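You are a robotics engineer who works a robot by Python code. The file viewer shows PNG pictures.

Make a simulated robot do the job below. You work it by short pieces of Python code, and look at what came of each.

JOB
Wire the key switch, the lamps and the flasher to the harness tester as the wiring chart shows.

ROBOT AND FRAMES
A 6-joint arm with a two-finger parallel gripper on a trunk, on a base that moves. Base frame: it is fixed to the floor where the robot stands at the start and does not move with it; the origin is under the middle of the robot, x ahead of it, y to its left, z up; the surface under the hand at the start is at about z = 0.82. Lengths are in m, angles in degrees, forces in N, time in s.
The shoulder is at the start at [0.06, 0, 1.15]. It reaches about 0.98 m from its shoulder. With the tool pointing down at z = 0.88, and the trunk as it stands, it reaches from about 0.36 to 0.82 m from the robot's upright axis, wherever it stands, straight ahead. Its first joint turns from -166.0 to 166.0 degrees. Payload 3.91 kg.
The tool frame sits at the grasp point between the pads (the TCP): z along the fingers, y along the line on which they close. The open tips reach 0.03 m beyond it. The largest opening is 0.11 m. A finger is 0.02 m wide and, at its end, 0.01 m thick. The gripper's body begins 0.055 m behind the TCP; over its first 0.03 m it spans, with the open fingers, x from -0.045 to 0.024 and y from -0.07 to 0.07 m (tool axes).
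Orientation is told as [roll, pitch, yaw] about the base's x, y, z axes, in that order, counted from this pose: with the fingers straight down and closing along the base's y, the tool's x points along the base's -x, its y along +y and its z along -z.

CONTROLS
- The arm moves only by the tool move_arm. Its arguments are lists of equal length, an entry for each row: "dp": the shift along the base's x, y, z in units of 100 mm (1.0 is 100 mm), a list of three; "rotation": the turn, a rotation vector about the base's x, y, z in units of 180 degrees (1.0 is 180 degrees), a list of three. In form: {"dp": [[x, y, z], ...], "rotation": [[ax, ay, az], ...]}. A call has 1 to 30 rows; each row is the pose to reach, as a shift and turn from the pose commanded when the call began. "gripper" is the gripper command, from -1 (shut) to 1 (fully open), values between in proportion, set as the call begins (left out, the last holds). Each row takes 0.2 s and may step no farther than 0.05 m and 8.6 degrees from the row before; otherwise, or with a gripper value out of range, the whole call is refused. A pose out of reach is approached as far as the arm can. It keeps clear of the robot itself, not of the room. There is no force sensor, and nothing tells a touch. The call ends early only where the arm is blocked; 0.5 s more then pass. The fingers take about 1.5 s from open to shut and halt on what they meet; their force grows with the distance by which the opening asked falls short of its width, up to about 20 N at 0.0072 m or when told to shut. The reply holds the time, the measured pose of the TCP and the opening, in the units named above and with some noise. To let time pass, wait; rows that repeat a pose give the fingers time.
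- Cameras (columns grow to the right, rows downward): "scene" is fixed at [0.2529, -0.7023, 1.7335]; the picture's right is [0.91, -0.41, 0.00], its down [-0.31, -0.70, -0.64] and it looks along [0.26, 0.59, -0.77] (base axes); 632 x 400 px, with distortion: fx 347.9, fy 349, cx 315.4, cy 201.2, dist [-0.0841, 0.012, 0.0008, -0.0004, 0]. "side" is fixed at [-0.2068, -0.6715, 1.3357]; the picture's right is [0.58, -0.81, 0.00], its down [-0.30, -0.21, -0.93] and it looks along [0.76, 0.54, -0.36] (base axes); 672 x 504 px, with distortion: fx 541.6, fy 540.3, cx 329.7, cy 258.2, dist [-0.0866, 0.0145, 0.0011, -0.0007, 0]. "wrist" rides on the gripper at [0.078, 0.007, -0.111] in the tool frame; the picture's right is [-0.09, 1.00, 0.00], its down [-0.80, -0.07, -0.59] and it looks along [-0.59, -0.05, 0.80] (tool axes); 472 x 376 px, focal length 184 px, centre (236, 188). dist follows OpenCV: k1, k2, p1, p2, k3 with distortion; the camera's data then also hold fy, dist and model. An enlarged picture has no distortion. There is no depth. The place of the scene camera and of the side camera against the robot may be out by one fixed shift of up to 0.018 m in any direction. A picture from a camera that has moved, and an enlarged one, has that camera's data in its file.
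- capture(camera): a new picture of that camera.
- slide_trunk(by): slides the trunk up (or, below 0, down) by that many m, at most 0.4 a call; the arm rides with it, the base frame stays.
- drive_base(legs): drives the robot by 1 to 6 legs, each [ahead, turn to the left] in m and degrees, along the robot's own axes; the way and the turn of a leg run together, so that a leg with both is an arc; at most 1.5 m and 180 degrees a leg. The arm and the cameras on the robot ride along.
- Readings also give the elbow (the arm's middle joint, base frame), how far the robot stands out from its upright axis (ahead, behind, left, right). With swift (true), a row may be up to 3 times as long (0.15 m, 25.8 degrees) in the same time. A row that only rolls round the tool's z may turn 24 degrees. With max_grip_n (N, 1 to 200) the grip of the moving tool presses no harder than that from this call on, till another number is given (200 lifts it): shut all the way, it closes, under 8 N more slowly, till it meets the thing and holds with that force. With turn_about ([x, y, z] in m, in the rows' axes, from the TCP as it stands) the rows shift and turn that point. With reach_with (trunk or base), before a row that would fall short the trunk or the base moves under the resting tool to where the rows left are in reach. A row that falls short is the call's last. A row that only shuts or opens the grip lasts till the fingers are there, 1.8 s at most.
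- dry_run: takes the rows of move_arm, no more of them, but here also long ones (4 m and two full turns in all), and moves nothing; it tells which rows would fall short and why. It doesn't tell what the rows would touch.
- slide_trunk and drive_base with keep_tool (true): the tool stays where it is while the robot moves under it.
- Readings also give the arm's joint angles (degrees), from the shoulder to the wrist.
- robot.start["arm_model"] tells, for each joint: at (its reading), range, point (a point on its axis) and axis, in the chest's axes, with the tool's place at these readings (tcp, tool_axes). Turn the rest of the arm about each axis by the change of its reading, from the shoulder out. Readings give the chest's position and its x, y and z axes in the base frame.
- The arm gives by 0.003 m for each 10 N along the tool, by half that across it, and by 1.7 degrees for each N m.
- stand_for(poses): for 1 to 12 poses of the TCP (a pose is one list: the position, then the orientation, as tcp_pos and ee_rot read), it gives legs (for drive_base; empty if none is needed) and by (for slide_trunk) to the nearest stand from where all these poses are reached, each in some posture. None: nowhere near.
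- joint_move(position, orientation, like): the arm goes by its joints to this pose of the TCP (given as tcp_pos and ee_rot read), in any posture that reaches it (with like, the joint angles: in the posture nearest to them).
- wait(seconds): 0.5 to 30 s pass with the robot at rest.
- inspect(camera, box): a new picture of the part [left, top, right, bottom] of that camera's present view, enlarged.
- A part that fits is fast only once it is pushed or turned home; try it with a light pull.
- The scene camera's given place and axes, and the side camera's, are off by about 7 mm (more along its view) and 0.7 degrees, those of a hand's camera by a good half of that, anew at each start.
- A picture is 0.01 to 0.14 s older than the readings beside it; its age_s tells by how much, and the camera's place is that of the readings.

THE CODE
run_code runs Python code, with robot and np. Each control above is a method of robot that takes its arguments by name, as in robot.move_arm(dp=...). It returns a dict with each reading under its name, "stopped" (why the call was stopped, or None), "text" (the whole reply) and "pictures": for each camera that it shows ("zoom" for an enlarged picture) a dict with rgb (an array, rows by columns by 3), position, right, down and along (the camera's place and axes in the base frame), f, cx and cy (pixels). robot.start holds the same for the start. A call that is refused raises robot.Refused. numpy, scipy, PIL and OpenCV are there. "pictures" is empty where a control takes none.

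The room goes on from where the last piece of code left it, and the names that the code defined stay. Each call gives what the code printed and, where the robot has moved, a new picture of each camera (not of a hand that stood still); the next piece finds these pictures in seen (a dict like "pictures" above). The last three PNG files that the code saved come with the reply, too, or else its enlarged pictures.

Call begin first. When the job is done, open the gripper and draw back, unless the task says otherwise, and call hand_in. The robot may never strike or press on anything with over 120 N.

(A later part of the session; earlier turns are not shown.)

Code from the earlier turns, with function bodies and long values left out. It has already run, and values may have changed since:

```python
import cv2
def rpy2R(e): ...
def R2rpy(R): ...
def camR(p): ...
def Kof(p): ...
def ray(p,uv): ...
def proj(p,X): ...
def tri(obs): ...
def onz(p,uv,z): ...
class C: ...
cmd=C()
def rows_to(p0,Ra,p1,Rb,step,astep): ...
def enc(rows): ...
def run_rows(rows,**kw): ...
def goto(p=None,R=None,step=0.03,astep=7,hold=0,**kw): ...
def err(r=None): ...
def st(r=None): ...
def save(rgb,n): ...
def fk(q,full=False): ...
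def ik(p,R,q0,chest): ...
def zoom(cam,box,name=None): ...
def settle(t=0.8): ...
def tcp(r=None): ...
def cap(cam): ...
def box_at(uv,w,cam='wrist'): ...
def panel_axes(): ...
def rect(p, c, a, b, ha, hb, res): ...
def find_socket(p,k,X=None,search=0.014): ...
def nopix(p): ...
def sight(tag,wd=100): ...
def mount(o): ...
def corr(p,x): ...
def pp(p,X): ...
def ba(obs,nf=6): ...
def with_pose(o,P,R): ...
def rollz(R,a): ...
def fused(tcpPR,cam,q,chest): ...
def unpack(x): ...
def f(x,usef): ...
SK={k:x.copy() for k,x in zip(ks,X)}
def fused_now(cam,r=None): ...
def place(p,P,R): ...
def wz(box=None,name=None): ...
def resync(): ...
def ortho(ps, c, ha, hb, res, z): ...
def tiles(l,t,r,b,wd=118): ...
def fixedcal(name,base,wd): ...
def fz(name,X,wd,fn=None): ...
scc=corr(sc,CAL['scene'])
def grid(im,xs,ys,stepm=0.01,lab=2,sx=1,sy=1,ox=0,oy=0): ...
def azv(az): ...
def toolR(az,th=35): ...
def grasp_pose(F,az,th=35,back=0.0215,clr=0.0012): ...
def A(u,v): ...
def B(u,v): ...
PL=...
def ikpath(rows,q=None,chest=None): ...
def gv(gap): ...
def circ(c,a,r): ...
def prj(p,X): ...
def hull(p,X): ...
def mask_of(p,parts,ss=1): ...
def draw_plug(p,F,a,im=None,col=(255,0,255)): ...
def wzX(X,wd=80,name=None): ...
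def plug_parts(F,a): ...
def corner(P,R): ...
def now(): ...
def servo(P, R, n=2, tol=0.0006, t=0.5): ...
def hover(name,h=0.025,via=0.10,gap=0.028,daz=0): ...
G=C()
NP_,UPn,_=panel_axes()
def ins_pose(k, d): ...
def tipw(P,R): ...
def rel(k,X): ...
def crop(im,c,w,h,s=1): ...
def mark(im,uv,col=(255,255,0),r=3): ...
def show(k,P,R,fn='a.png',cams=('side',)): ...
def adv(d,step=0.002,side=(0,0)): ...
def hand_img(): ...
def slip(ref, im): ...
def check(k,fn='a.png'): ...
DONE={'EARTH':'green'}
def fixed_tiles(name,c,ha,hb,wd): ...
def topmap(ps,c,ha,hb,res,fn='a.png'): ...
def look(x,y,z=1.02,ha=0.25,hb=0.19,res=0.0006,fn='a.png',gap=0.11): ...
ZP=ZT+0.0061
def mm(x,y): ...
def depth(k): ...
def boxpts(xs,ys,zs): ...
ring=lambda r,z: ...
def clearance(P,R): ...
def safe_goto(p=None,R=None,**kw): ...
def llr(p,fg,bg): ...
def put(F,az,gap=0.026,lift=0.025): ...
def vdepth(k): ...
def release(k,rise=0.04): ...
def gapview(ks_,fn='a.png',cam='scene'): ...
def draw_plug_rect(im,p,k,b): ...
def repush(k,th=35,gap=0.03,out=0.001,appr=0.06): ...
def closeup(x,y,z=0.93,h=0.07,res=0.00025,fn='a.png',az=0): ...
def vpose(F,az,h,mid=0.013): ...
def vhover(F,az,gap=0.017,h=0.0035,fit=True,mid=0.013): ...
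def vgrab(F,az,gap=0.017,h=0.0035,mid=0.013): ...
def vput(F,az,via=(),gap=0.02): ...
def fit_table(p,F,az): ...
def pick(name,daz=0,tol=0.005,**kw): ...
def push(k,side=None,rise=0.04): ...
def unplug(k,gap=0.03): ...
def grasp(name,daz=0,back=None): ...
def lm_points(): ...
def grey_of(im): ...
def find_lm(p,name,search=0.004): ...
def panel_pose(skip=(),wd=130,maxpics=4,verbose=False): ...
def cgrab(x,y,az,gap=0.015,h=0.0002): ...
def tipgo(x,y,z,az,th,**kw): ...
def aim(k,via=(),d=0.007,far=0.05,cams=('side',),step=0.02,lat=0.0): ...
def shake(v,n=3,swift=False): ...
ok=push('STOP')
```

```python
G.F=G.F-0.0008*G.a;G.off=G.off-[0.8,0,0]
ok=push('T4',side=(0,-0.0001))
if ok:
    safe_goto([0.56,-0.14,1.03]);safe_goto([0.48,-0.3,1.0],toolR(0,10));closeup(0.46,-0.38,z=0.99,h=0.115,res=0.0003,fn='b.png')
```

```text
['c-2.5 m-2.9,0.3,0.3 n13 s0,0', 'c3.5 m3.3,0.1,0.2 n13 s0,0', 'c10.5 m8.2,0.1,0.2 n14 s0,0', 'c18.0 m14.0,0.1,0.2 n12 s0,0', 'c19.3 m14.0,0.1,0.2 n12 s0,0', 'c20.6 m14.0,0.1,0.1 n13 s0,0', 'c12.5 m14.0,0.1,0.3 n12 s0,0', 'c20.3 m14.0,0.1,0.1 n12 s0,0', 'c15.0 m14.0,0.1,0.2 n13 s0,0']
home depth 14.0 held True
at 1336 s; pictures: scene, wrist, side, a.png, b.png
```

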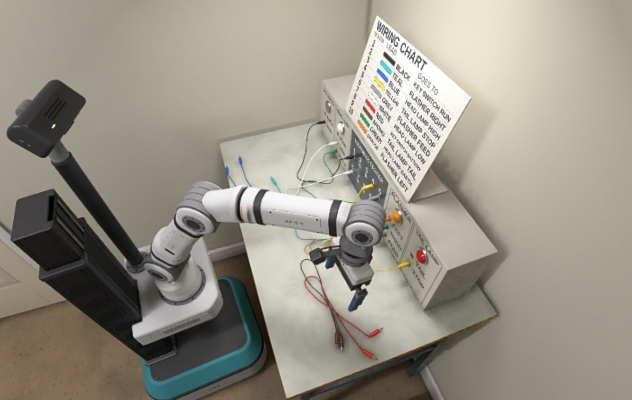

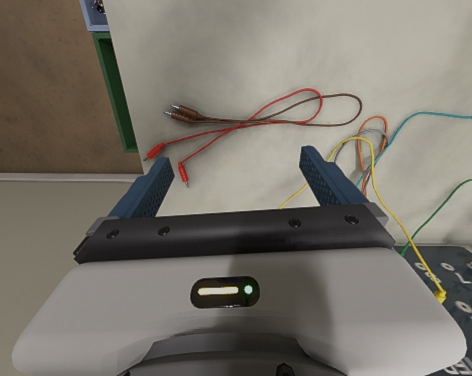

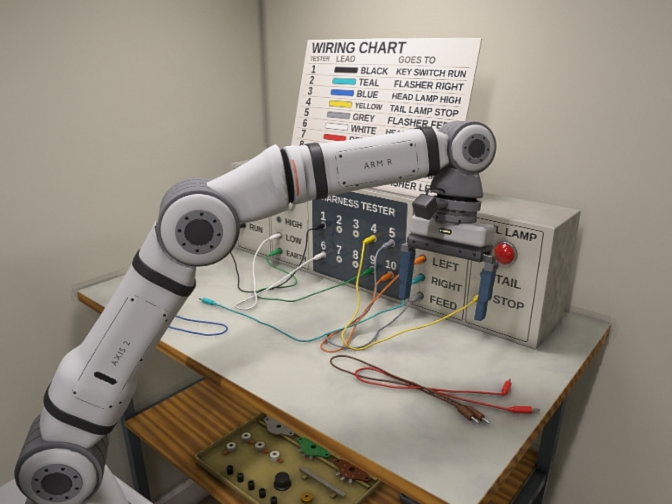

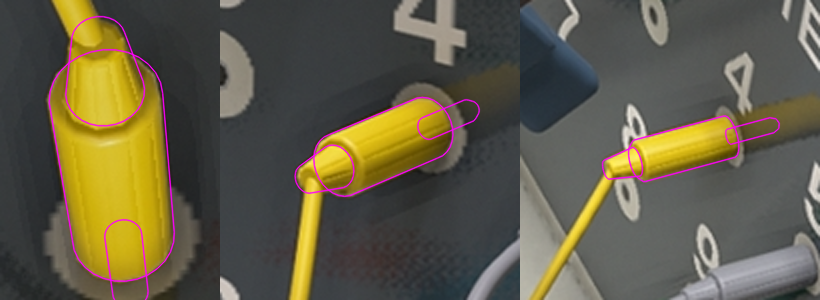

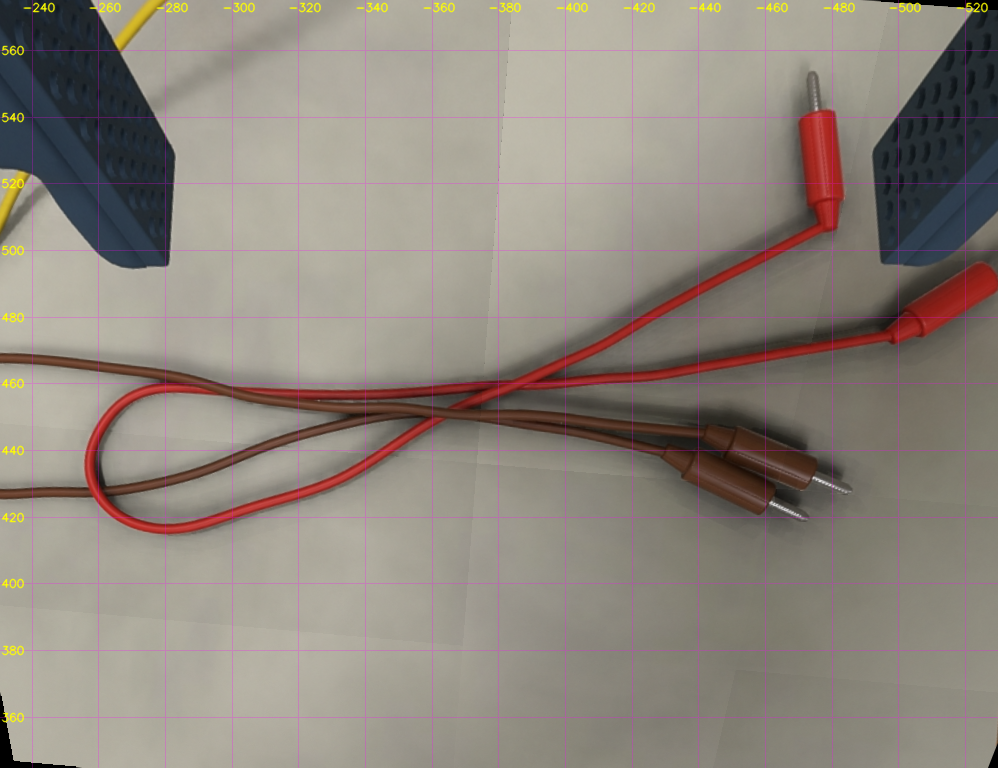

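```python
safe_goto([0.45,-0.26,0.97],toolR(-45,0))
cgrab(0.4285,-0.226,-95,gap=0.014)
tipgo(0.425,-0.24,0.92,-90,5,step=0.008);tipgo(0.425,-0.28,1.03,-70,18,step=0.008);settle()
p1=fz('side',np.array([0.44,-0.35,0.90]),300)
tipgo(0.425,-0.31,1.12,-50,30,step=0.006);settle()
p2=fz('side',np.array([0.44,-0.35,0.90]),300);print(cmd.last['finger_gap'])
save(np.hstack([p1['rgb'][:,80:600],p2['rgb'][:,80:600]]),'a.png')
```

```text
down err [ 0.7 -0.4  0.3]
gap 0.0022
gap 0.0022
0.0022
at 1363 s; pictures: scene, wrist, side, a.png
```

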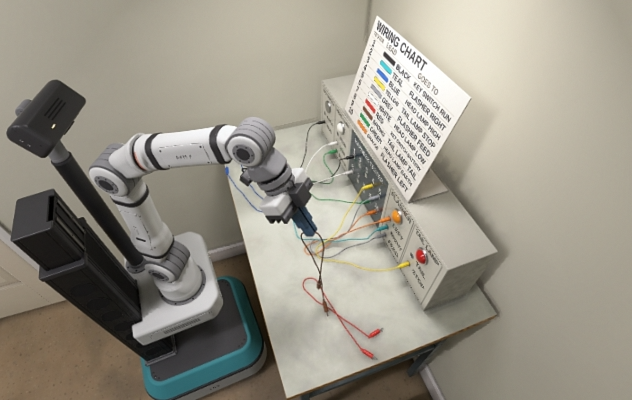

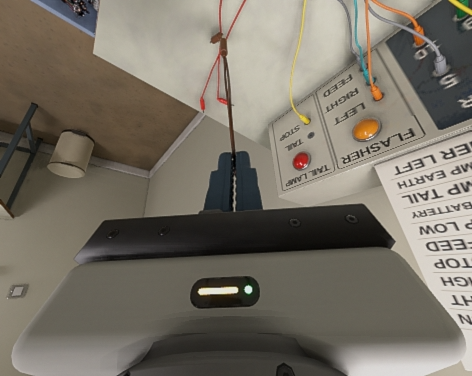

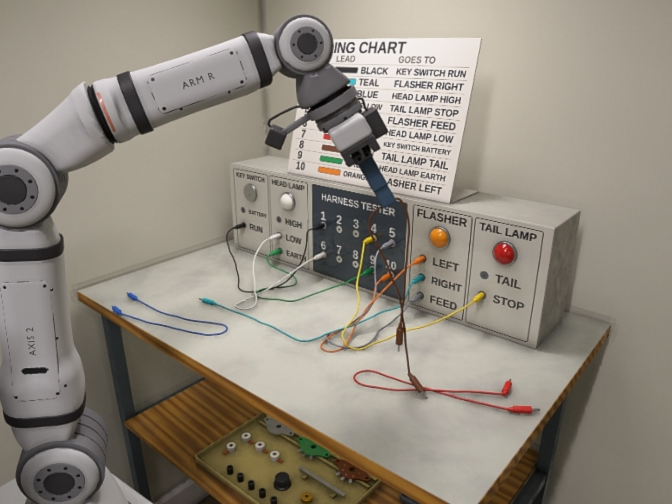

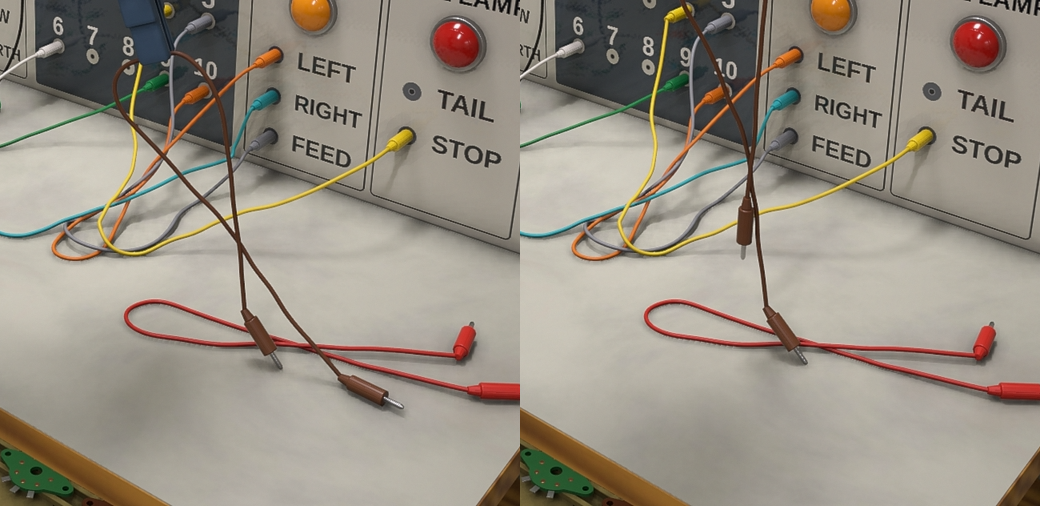

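```python
tipgo(0.42,-0.31,1.18,-30,35,step=0.008);tipgo(0.375,-0.03,1.18,0,35,step=0.012);settle(2.0)
tipgo(0.375,-0.035,1.14,0,35,step=0.006);tipgo(0.37,-0.15,1.02,0,25,step=0.008);tipgo(0.36,-0.29,0.87,0,8,step=0.008);tipgo(0.357,-0.32,0.826,0,0,step=0.006);settle()
goto(gripper=gv(0.03),hold=2,max_grip_n=200);settle(0.5);goto(cmd.p+[0,0,0.05],step=0.01)
safe_goto([0.42,-0.3,0.97]);look(0.44,-0.28,z=1.06,ha=0.29,hb=0.15,res=0.00055,fn='a.png')
```

```text
LARGE ERR (array([  3.8337, -28.9   ,  -0.0554]), array([-0.3248,  0.1097, -3.6291]))
LARGE ERR (array([  3.9337, -24.3   ,  39.9446]), array([-0.3248,  0.1097, -3.6291]))
LARGE ERR (array([  4.1559,  80.5   , 146.3171]), array([-0.2985, -9.4969, -3.5917]))
LARGE ERR (array([  4.636 ,  81.7   , 147.4822]), array([-1.5003, -9.0657, -3.1766]))
LARGE ERR (array([  6.7,  81. , 148.6]), array([-2.0194, -9.4552, -2.8428]))
LARGE ERR (array([  5.1,  82.5, 149.6]), array([-1.8108, -9.0602, -2.8212]))
LARGE ERR (array([  4.8,  81.9, 148.3]), array([-1.813 , -9.1602, -2.8225]))
LARGE ERR (array([  3.5,  80.4, 141.9]), array([-2.1087, -9.3546, -2.7498]))
at 1392 s; pictures: scene, wrist, side, a.png
```

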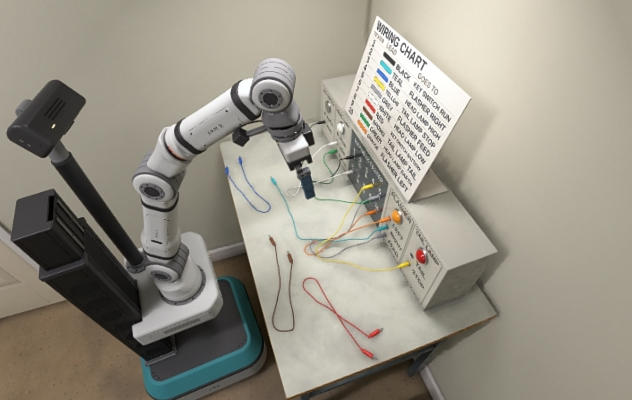

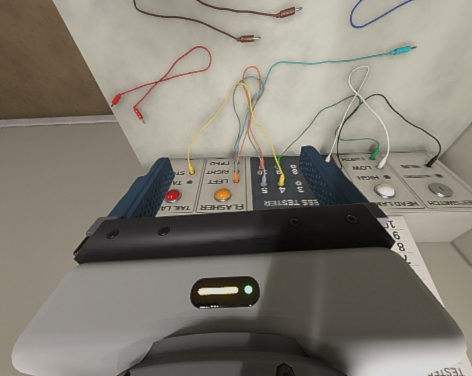

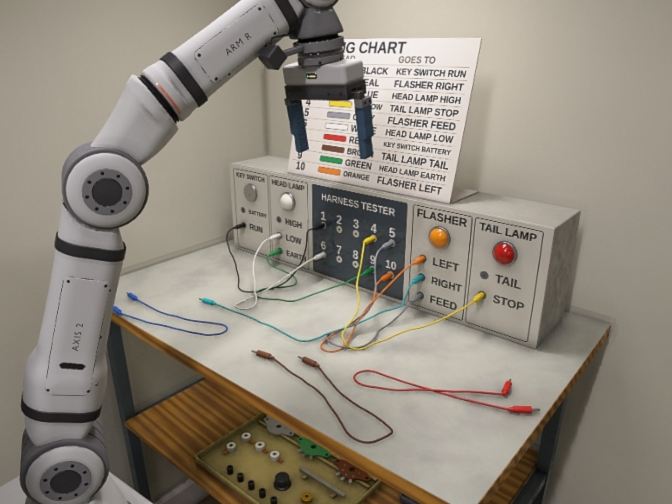

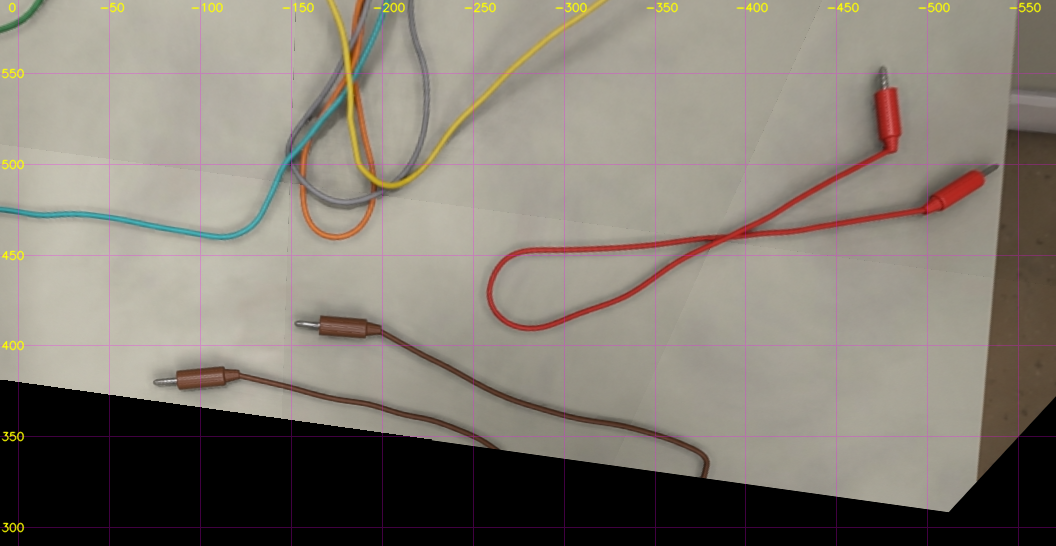

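```python
print(cmd.last['text'],list(cmd.last.keys()))
resync();st()
_rr=run_rows
def run_rows(rows,**kw):
    r=None
    while rows:
        ch,rows=rows[:30],rows[30:]
        r=_rr(ch,**kw);e=err(r)
        if np.linalg.norm(e[0])>11 or np.linalg.norm(e[1])>2.2:
            print('SHORT',e,r['text']);resync();raise RuntimeError('fell short')
    return r
safe_goto([0.48,-0.3,1.08],toolR(0,20));st()
```

```text
time: 1392.2
tcp_pos: [0.4435, -0.1996, 1.2019]
ee_rot: [-1.9, -9.4, -2.6]
finger_gap: 0.1099
joint angles: [28.8, 11.1, 0.0, 44.7, 2.7, 114.9, -24.6]
elbow: [0.1609, -0.0532, 1.166]
trunk travel left (down, up): [-0.205, 0.405]
robot x, y, heading: [-0.0018, -0.0001, 0.0]
stands out: [0.478, 0.26, 0.263, 0.27]
chest position: [0.0009, -0.0002, 0.781]
chest axes: [[1.0, 0.0001, -0.0001], [-0.0001, 1.0, 0.0], [0.0001, 0.0, 1.0]] ['stopped', 'text', 'time', 'tcp_pos', 'ee_rot', 'finger_gap', 'joint angles', 'elbow', 'trunk travel left (down, up)', 'robot x, y, heading', 'stands out', 'chest position', 'chest axes', 'pictures']
t 1393.0 tcp [0.4435, -0.1996, 1.2019] [-1.9, -9.4, -2.6] gap 0.1099 err [ 0.   0.6 -0.7] [-0.  0.  0.] J [28.8, 11.1, 0.0, 44.7, 2.7, 114.9, -24.6]
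t 1394.6 tcp [0.4806, -0.2991, 1.082] [0.3, -19.8, -0.2] gap 0.1099 err [0.6 0.9 2. ] [ 0.3  0.2 -0.1] J [40.6, 9.8, 0.0, 69.5, 12.9, 85.7, -39.8]
at 1395 s; pictures: scene, wrist, side
```

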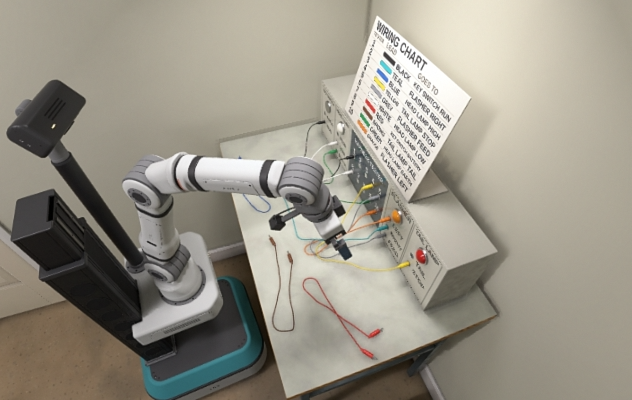

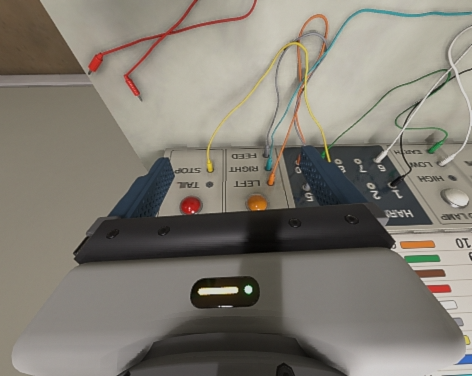

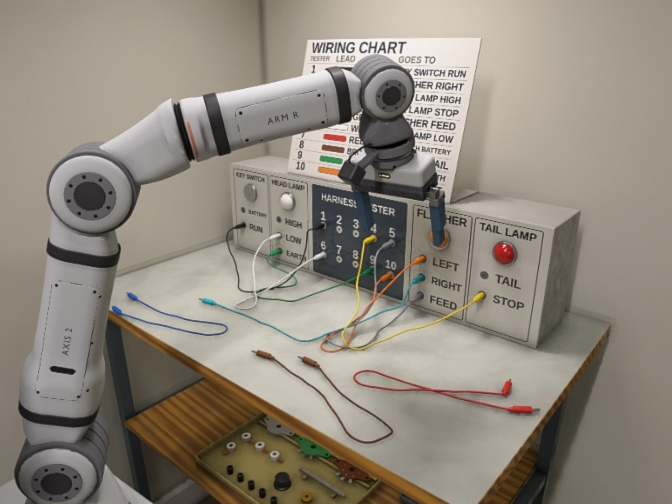

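```python
PL['red1']=(mm(541,-475.5),5);PL['red2']=(mm(492,-528),-60)
safe_goto([0.50,-0.46,0.98],toolR(5))
pick('red1')
aim('T7',via=[([0.50,-0.38,0.97],toolR(5)),([0.53,-0.2,1.0],toolR(5)),([0.57,-0.04,0.98],toolR(-5))],step=0.013)
```

```text
red1 fit [ 0.5399 -0.4769  0.8261] 5.1 shift [-1.1 -1.4  0. ] 0.1 score 0.77
at grasp: err [0.5 1.1 0. ] plug refit [-0.1  1.1  0. ] 0.4 0.76
gap 0.0096 F in tool [-9.7879  0.     38.1319]
pnp 10 res 0.93 d [-0.  -0.4  0.4] [ 0.    0.06 -0.09]
tip [-8.  -1.1 -0.6] slip (0, -1, 0.28) gap 0.0096
at 1430 s; pictures: scene, wrist, side, a.png, b.png
```

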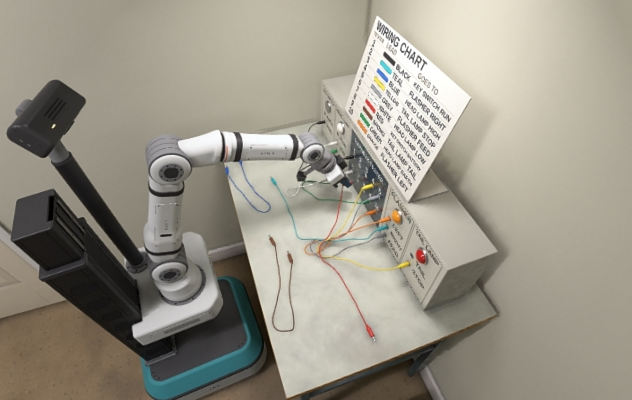

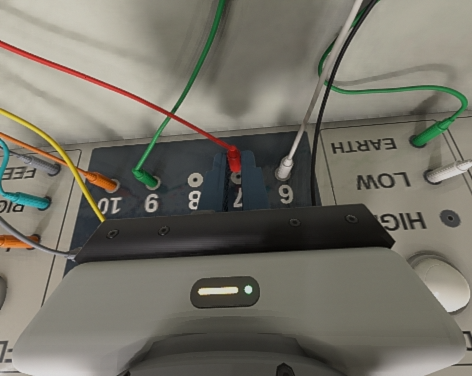

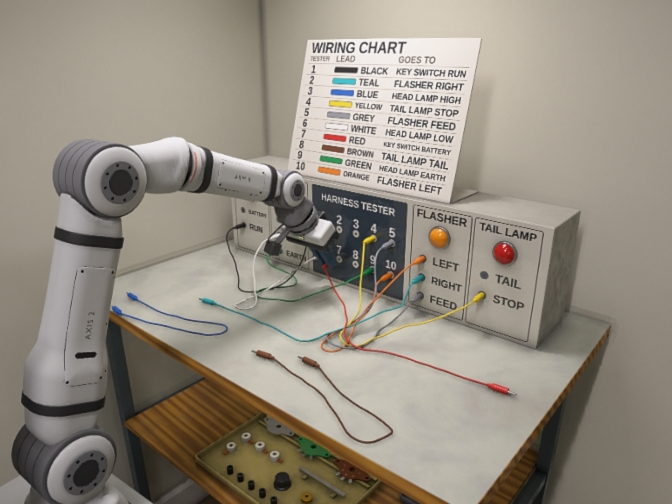

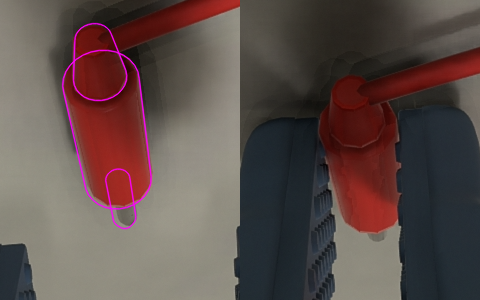

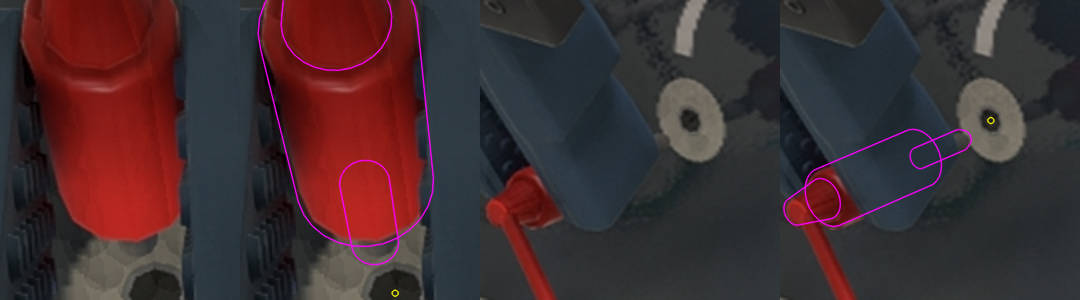

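```python
def trim(k,tgt=(0,0),n=2):
    for i in range(n):
        e=np.array(tgt)-G.off[1:]
        if abs(e).max()<0.4: break
        adv(0.001,side=tuple(e/1000));G.off,_=vdepth(k);print('trim',G.off)
    return tuple((np.array(tgt)-G.off[1:])/1000*0.5)
ok=push('T7',side=trim('T7',(0,0.1)))
if ok:
    safe_goto([0.57,-0.04,1.02]);X=onz(scc,(370,331),ZP);safe_goto([0.5,-0.35,1.0],toolR(0,10));closeup(X[0],X[1],z=0.96,h=0.05,res=0.0003,fn='b.png')
```

```text
trim [-6.83  0.2  -0.21]
['c-2.5 m-2.3,1.8,0.1 n9 s0,0', 'c3.5 m2.9,0.2,0.5 n9 s1,0', 'c10.5 m8.6,0.4,0.5 n8 s1,0', 'c18.0 m13.9,0.3,0.3 n8 s1,-1', 'c19.3 m14.0,0.3,0.3 n8 s1,-1', 'c20.6 m14.0,0.2,0.2 n8 s1,-1', 'c12.5 m14.0,0.2,0.4 n8 s1,-1', 'c20.3 m14.1,0.2,0.1 n8 s0,-1', 'c15.0 m14.1,0.2,0.2 n8 s0,-1']
home depth 14.0 held True
[[ 41.3  24.8   0.   59.3   4.   91.4 -41.1   0. ]
 [ 41.7  31.2   0.   48.8   1.3  98.5 -41.5   0. ]
 [ 42.   39.6   0.   34.2  -1.4 107.7 -42.5   0. ]
 [ 42.3  51.7   0.   11.2  -4.7 120.  -44.6   0. ]
 [ 42.5  52.5   0.   11.2  -8.2 118.4 -46.6   0. ]]
Traceback (most recent call last):
  File "code94", line 10, in <module>
    safe_goto([0.57,-0.04,1.02]);X=onz(scc,(370,331),ZP);safe_goto([0.5,-0.35,1.0],toolR(0,10));closeup(X[0],X[1],z=0.96,h=0.05,res=0.0003,fn='b.png')
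                                                                                                ~~~~~~~^^^^^^^^^^^^^^^^^^^^^^^^^^^^^^^^^^^^^^^^^^^^^^^
  File "code46", line 28, in closeup
    safe_goto([P[0],P[1],max(z,cmd.p[2])],R,gripper=1);safe_goto(P,R);settle()
    ~~~~~~~~~^^^^^^^^^^^^^^^^^^^^^^^^^^^^^^^^^^^^^^^^^
  File "code30", line 18, in safe_goto
    return _sg(p,R,**kw)
  File "code17", line 7, in safe_goto
    if Q[:,7].max()>1e-3 or (Q[:,:7]<lo-1e-6).any() or (Q[:,:7]>hi+1e-6).any() or Q[:,5].min()<6: print(Q.round(1));raise RuntimeError('bad path')
                                                                                                                    ^^^^^^^^^^^^^^^^^^^^^^^^^^^^^^
RuntimeError: bad path
at 1454 s; pictures: scene, wrist, side, a.png
```

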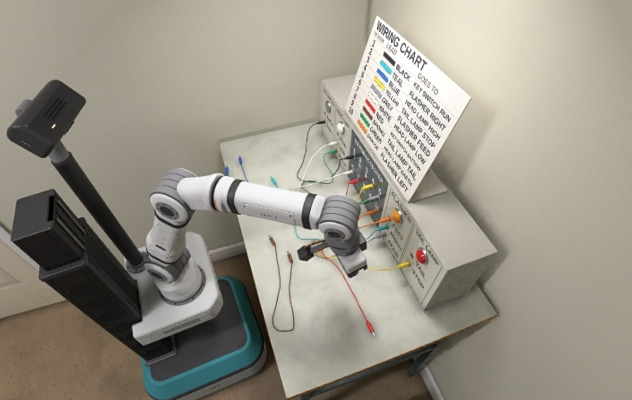

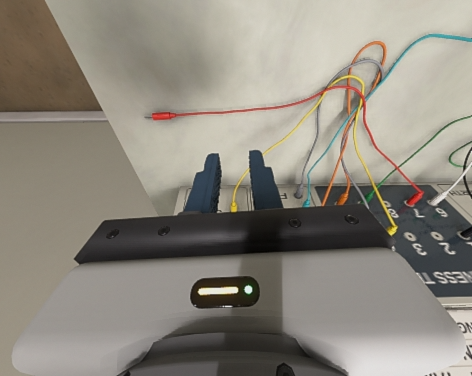

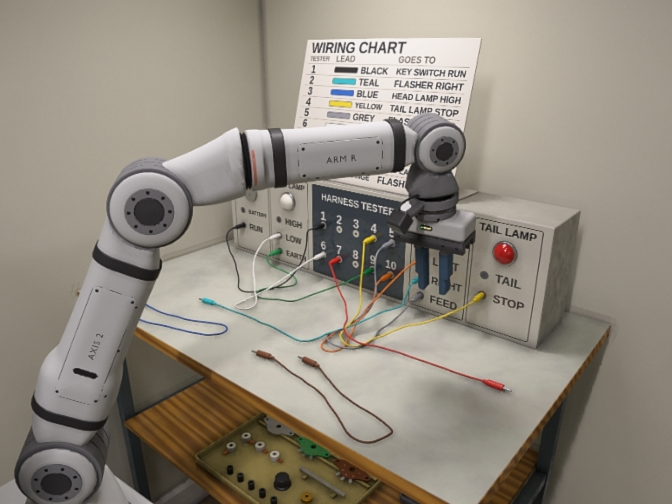

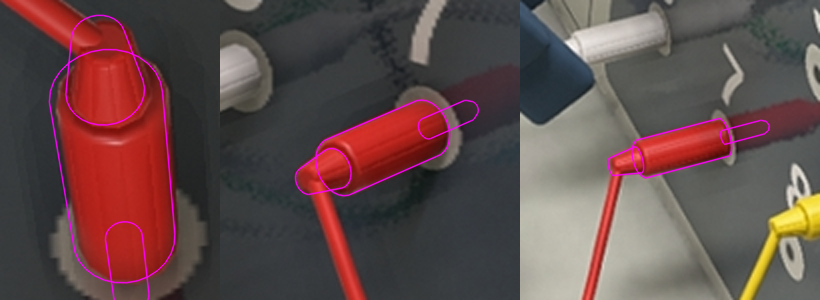

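```python
settle();w=wz();a_,b_=onz(w,(152,116),ZP),onz(w,(170,115),ZP);az=np.degrees(np.arctan2(*(a_-b_)[[1,0]]));print(a_,az)
p=wzX(a_);F2,az2,s=fit_table(p,a_,az);print(F2,az2,s);PL['red2']=(F2,az2)
pick('red2')
for v in [([0.51,-0.36,0.98],toolR(-60)),([0.50,-0.2,1.14],toolR(-10)),([0.47,0.05,1.19],toolR(15)),([0.52,0.25,1.14],toolR(15))]: safe_goto(*v,step=0.013)
aim('BATTERY',via=[([0.60,0.29,1.03],toolR(-5))],step=0.012)
```

```text
[ 0.5217 -0.4746  0.8261] -92.37851469319453
[ 0.5231 -0.4728  0.8261] -91.06417827036023 0.8113628941194925
red2 fit [ 0.5231 -0.4724  0.8261] -91.9 shift [-0.   0.4  0. ] -0.9 score 0.83
at grasp: err [-0.4 -0.3 -0.2] plug refit [0.3 1.2 0. ] -0.2 0.78
gap 0.0096 F in tool [-11.2017   0.      37.8578]
pnp 9 res 0.57 d [ 0.6 -0.   0.2] [-0.03 -0.04 -0.03]
tip [-6.2  0.5  0.3] slip (-12, 6, 0.26) gap 0.0096
at 1493 s; pictures: scene, wrist, side, a.png, b.png
```

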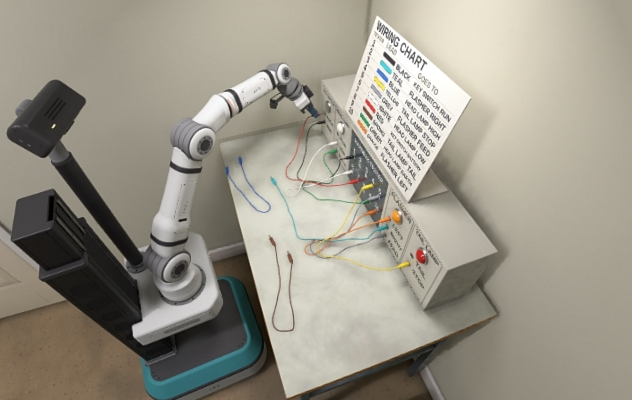

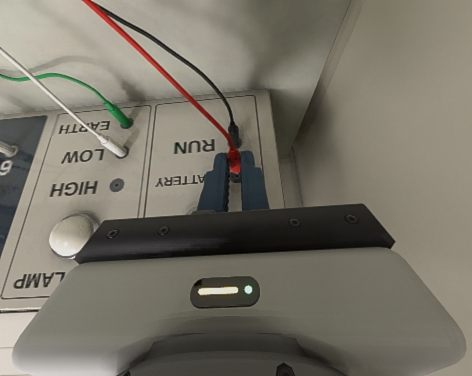

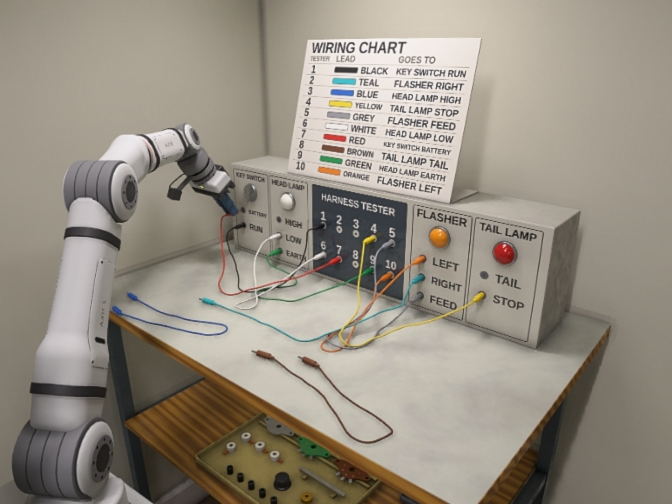

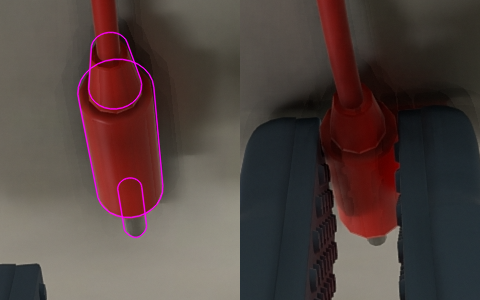

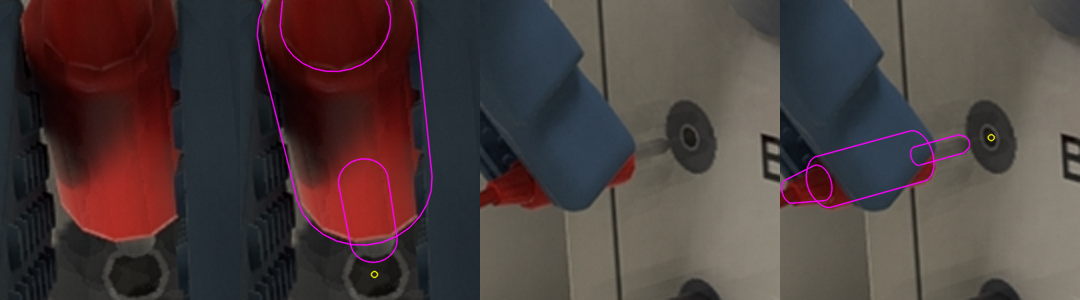

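```python
ok=push('BATTERY',side=(-0.0003,0))
if ok:
    safe_goto([0.59,0.27,1.04]);safe_goto([0.5,-0.1,1.02],toolR(0,10));closeup(0.40,-0.135,z=0.95,h=0.06,res=0.0003,fn='b.png')
```

```text
['c-2.5 m-2.3,-0.6,-0.2 n9 s0,0', 'c3.5 m2.2,-0.2,-0.1 n9 s0,-2', 'c10.5 m7.3,-0.1,-0.0 n9 s0,-2', 'c18.0 m13.6,-0.0,-0.1 n9 s0,-2', 'c19.3 m13.4,0.1,0.0 n8 s0,-2', 'c11.9 m13.5,-0.0,0.1 n9 s0,-2', 'c19.3 m13.6,0.0,0.0 n8 s0,-2', 'c14.4 m13.5,0.0,0.2 n9 s0,-1']
home depth 13.4 held True
at 1516 s; pictures: scene, wrist, side, a.png, b.png
```

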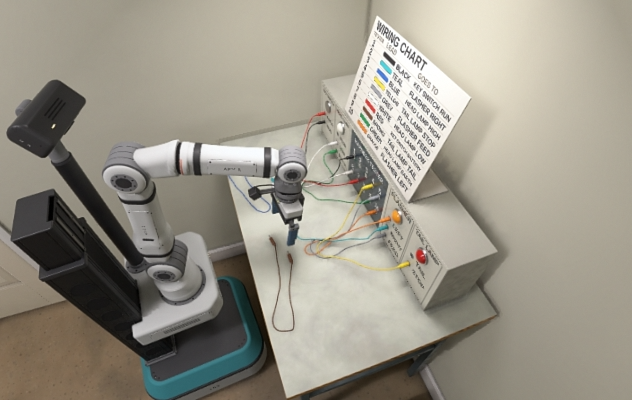

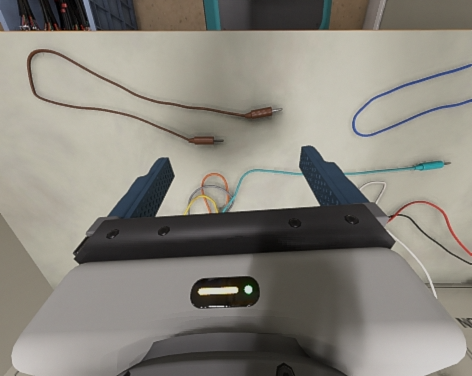

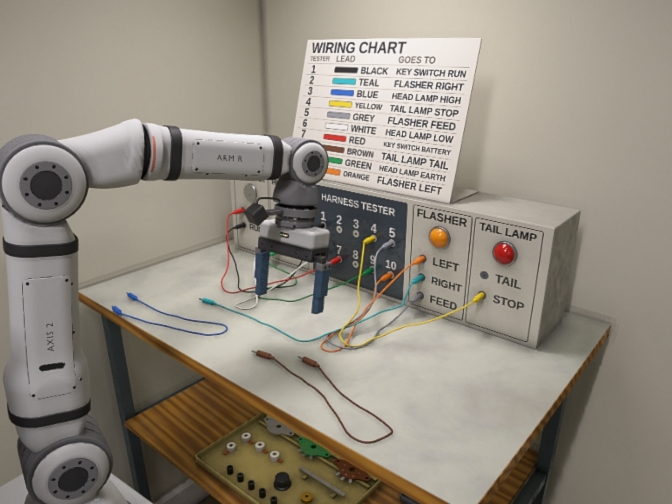

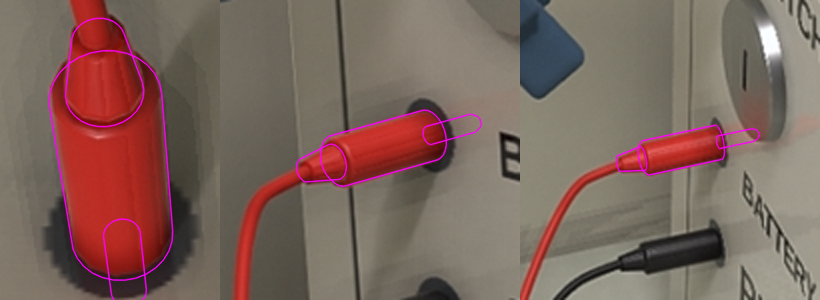

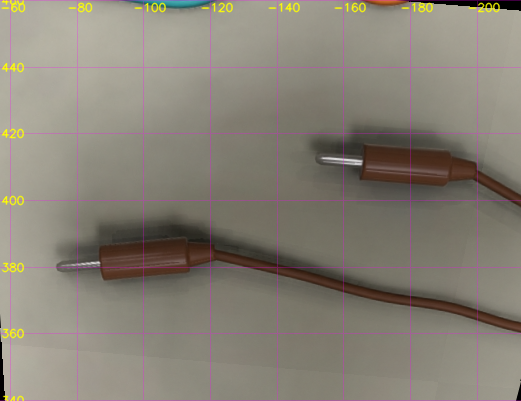

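```python
PL['brown1']=(mm(411.5,-166),86);PL['brown2']=(mm(381,-88),96)
pick('brown1')
aim('TAIL',via=[([0.46,-0.26,0.94],toolR(45)),([0.55,-0.35,0.98],toolR(0))],step=0.015)
```

```text
brown1 fit [ 0.4111 -0.1662  0.8261] 84.4 shift [-0.4 -0.2  0. ] -1.6 score 0.75
at grasp: err [-1.7  0.5 -0.4] plug refit [-0.4 -0.3  0. ] -0.3 0.77
gap 0.0098 F in tool [-11.0336   0.      37.4488]
pnp 10 res 0.19 d [-0.2  0.6 -0.2] [-0.    0.01 -0.01]
tip [-6.   0.6  0. ] slip (-6, 16, 0.22) gap 0.0098
at 1541 s; pictures: scene, wrist, side, a.png, b.png
```

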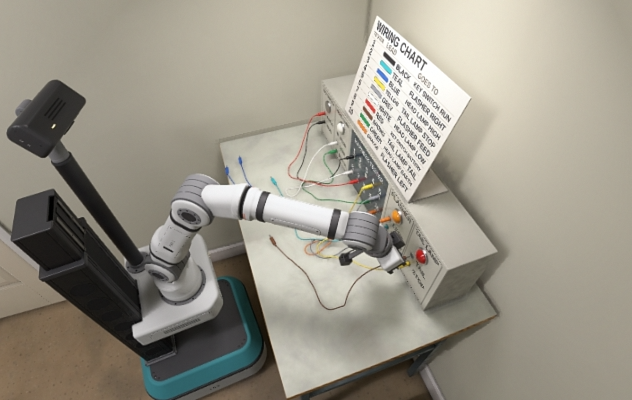

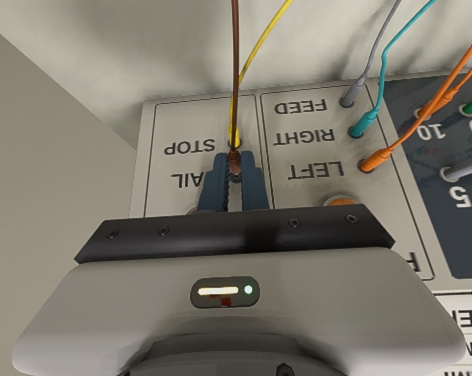

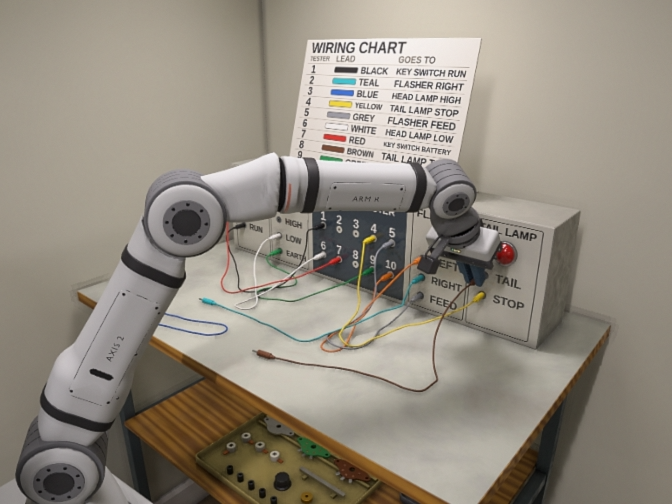

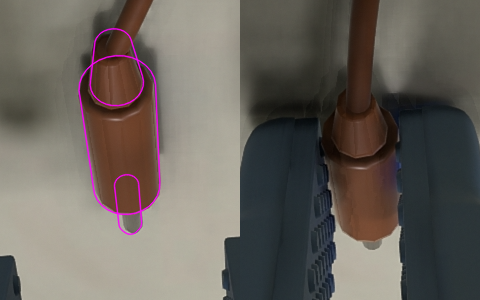

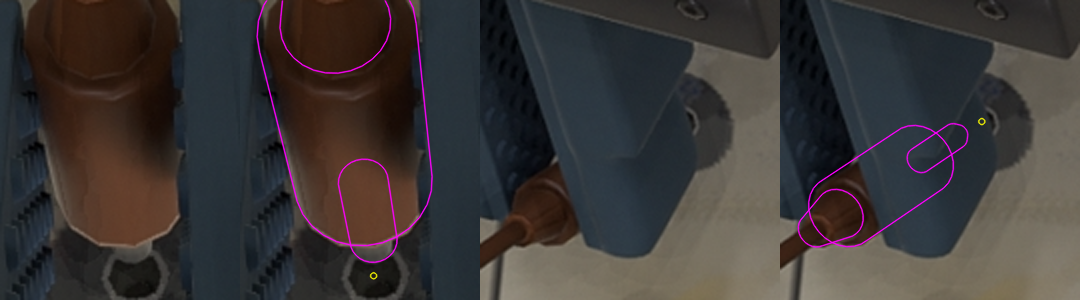

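```python
ok=push('TAIL',side=(-0.0003,0))
if ok:
    import shutil;shutil.copy('a.png','c.png')
    safe_goto([0.54,-0.33,1.02]);safe_goto([0.44,-0.18,0.98],toolR(70))
    pick('brown2',tol=0.006,via=0.08)
    aim('T8',via=[([0.46,-0.11,0.95],toolR(50)),([0.55,-0.07,0.98],toolR(5))],step=0.014)
```

```text
['c-2.5 m-3.7,0.8,-0.2 n9 s0,0', 'c3.5 m1.7,0.5,-0.1 n10 s0,0', 'c10.5 m7.5,0.5,-0.0 n10 s0,0', 'c18.0 m12.8,0.2,-0.1 n9 s0,-1', 'c19.3 m12.9,0.2,-0.1 n9 s-1,-1', 'c11.4 m12.8,0.2,0.0 n9 s-1,-1', 'c19.2 m12.9,0.1,-0.1 n9 s-1,-1', 'c13.9 m12.8,0.1,0.0 n9 s-1,-1']
home depth 12.9 held True
brown2 fit [ 0.3976 -0.0877  0.8261] 94.9 shift [16.6  0.3  0. ] -1.1 score 0.72
brown2 fit [ 0.3971 -0.0879  0.8261] 95.5 shift [-0.6 -0.2  0. ] 0.7 score 0.71
at grasp: err [ 1.2 -0.7 -0.2] plug refit [ 0.1 -0.8  0. ] 0.2 0.74
gap 0.0099 F in tool [-11.7457   0.      37.8217]
pnp 8 res 0.74 d [-0.  -0.   0.3] [-0.01  0.09 -0.06]
tip [-7.1  0.   0.4] slip (-1, -2, 0.45) gap 0.0099
at 1597 s; pictures: scene, wrist, side, c.png, a.png, b.png
```

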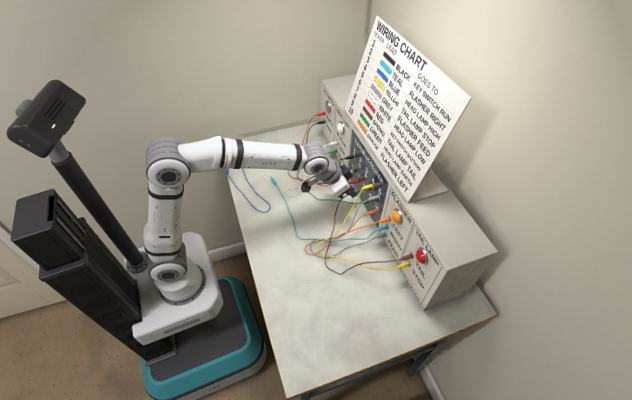

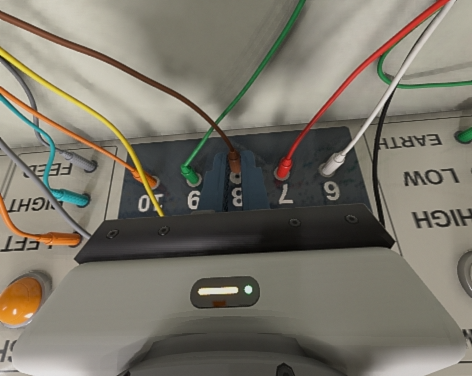

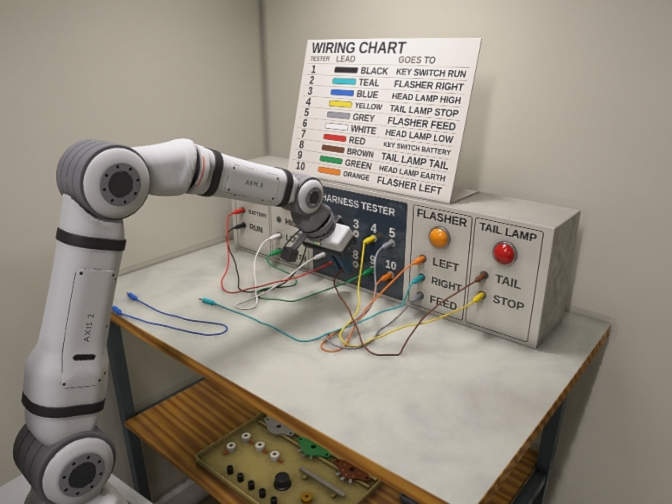

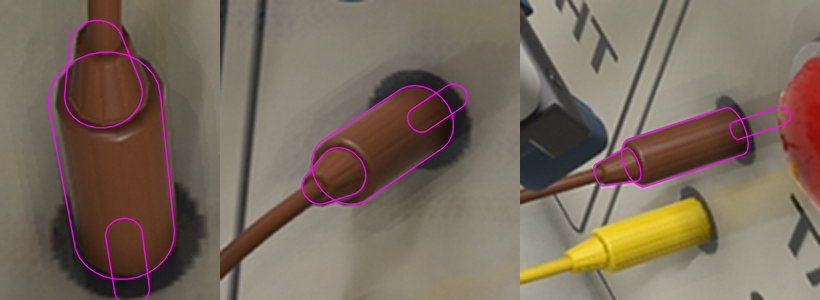

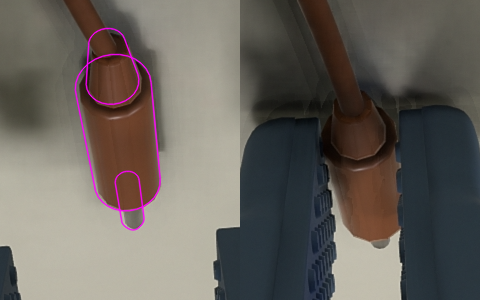

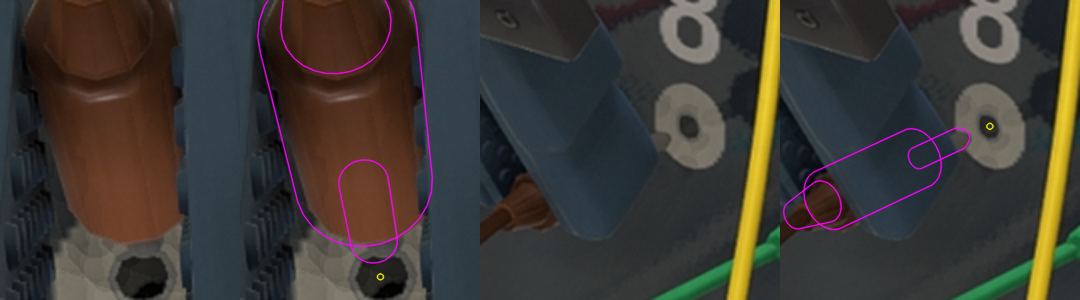

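```python
ok=push('T8',side=(-0.0003,-0.0002))
if ok:
    safe_goto([0.57,-0.06,1.02]);look(0.46,0.19,z=1.02,ha=0.19,hb=0.13,res=0.0005,fn='b.png')
```

```text
['c-2.5 m-1.2,-0.8,-0.2 n8 s0,0', 'c3.5 m4.3,-0.6,0.5 n5 s0,-1', 'c10.5 m8.1,-0.1,0.0 n5 s1,-2', 'c18.0 m12.3,-0.1,0.1 n4 s1,-2', 'c19.3 m12.7,-0.4,0.2 n6 s0,-3', 'c11.2 m12.6,-0.3,0.4 n4 s0,-2', 'c19.0 m12.7,-0.2,0.3 n4 s1,-3', 'c13.7 m12.7,-0.2,0.4 n4 s1,-3']
home depth 12.7 held True
at 1617 s; pictures: scene, wrist, side, a.png, b.png
```

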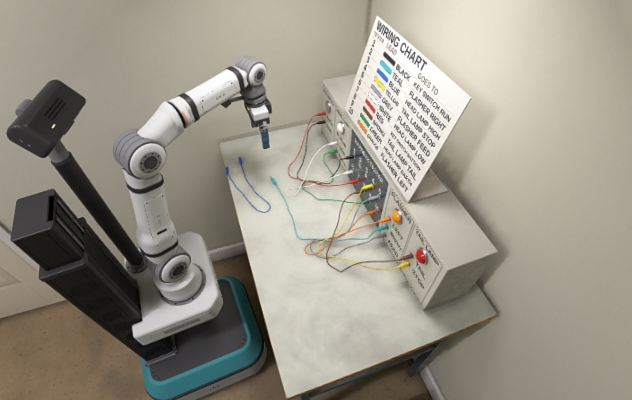

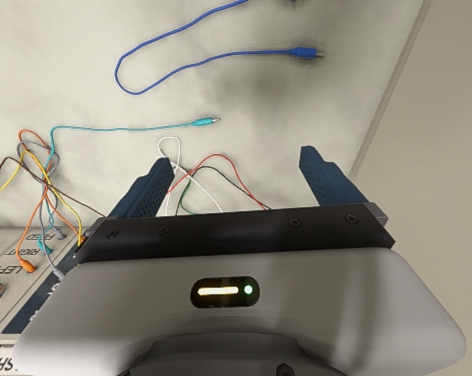

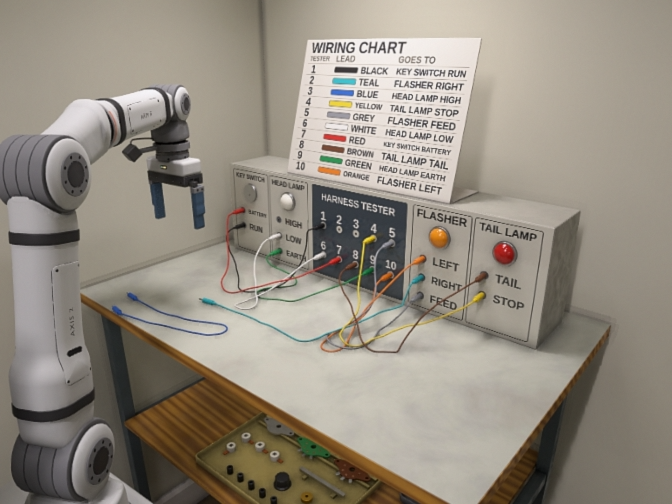

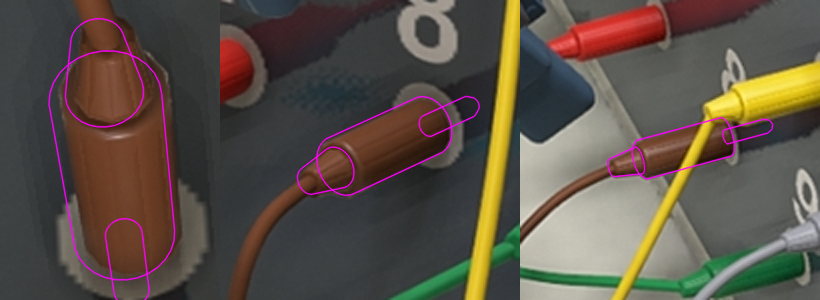

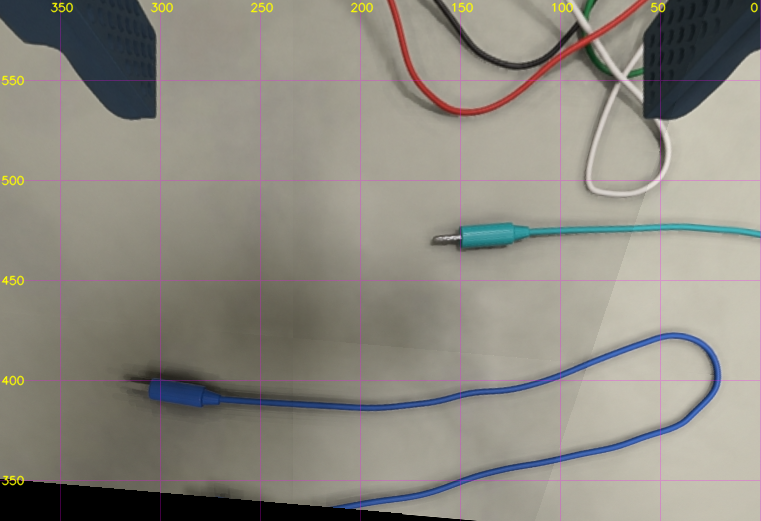

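```python
def gapview(ks_,fn='a.png',cam='scene',nc=3,sc=0.7):
    ims=[]
    for k in ks_:
        p=fz(cam,SK[k]-0.015*NP_,106 if cam=='scene' else 112);d=SK[k]-p['position'];b=np.cross(NP_,d);b/=np.linalg.norm(b)
        im,xs,ys=rect(p,SK[k]-0.016*NP_,NP_,b,0.024,0.009,0.0001);im=np.clip(255*(im/255.)**0.75,0,255).astype(np.uint8);im=draw_plug_rect(im,p,k,b);im=cv2.resize(im,None,fx=sc,fy=sc,interpolation=cv2.INTER_AREA);cv2.putText(im,k,(2,14),cv2.FONT_HERSHEY_SIMPLEX,0.5,(255,255,0),1);ims.append(im)
    while len(ims)%nc: ims.append(ims[0]*0)
    save(np.vstack([np.hstack(ims[i:i+nc]) for i in range(0,len(ims),nc)]),fn)
gapview(list(DONE))
```

```text
at 1617 s; pictures: a.png
```

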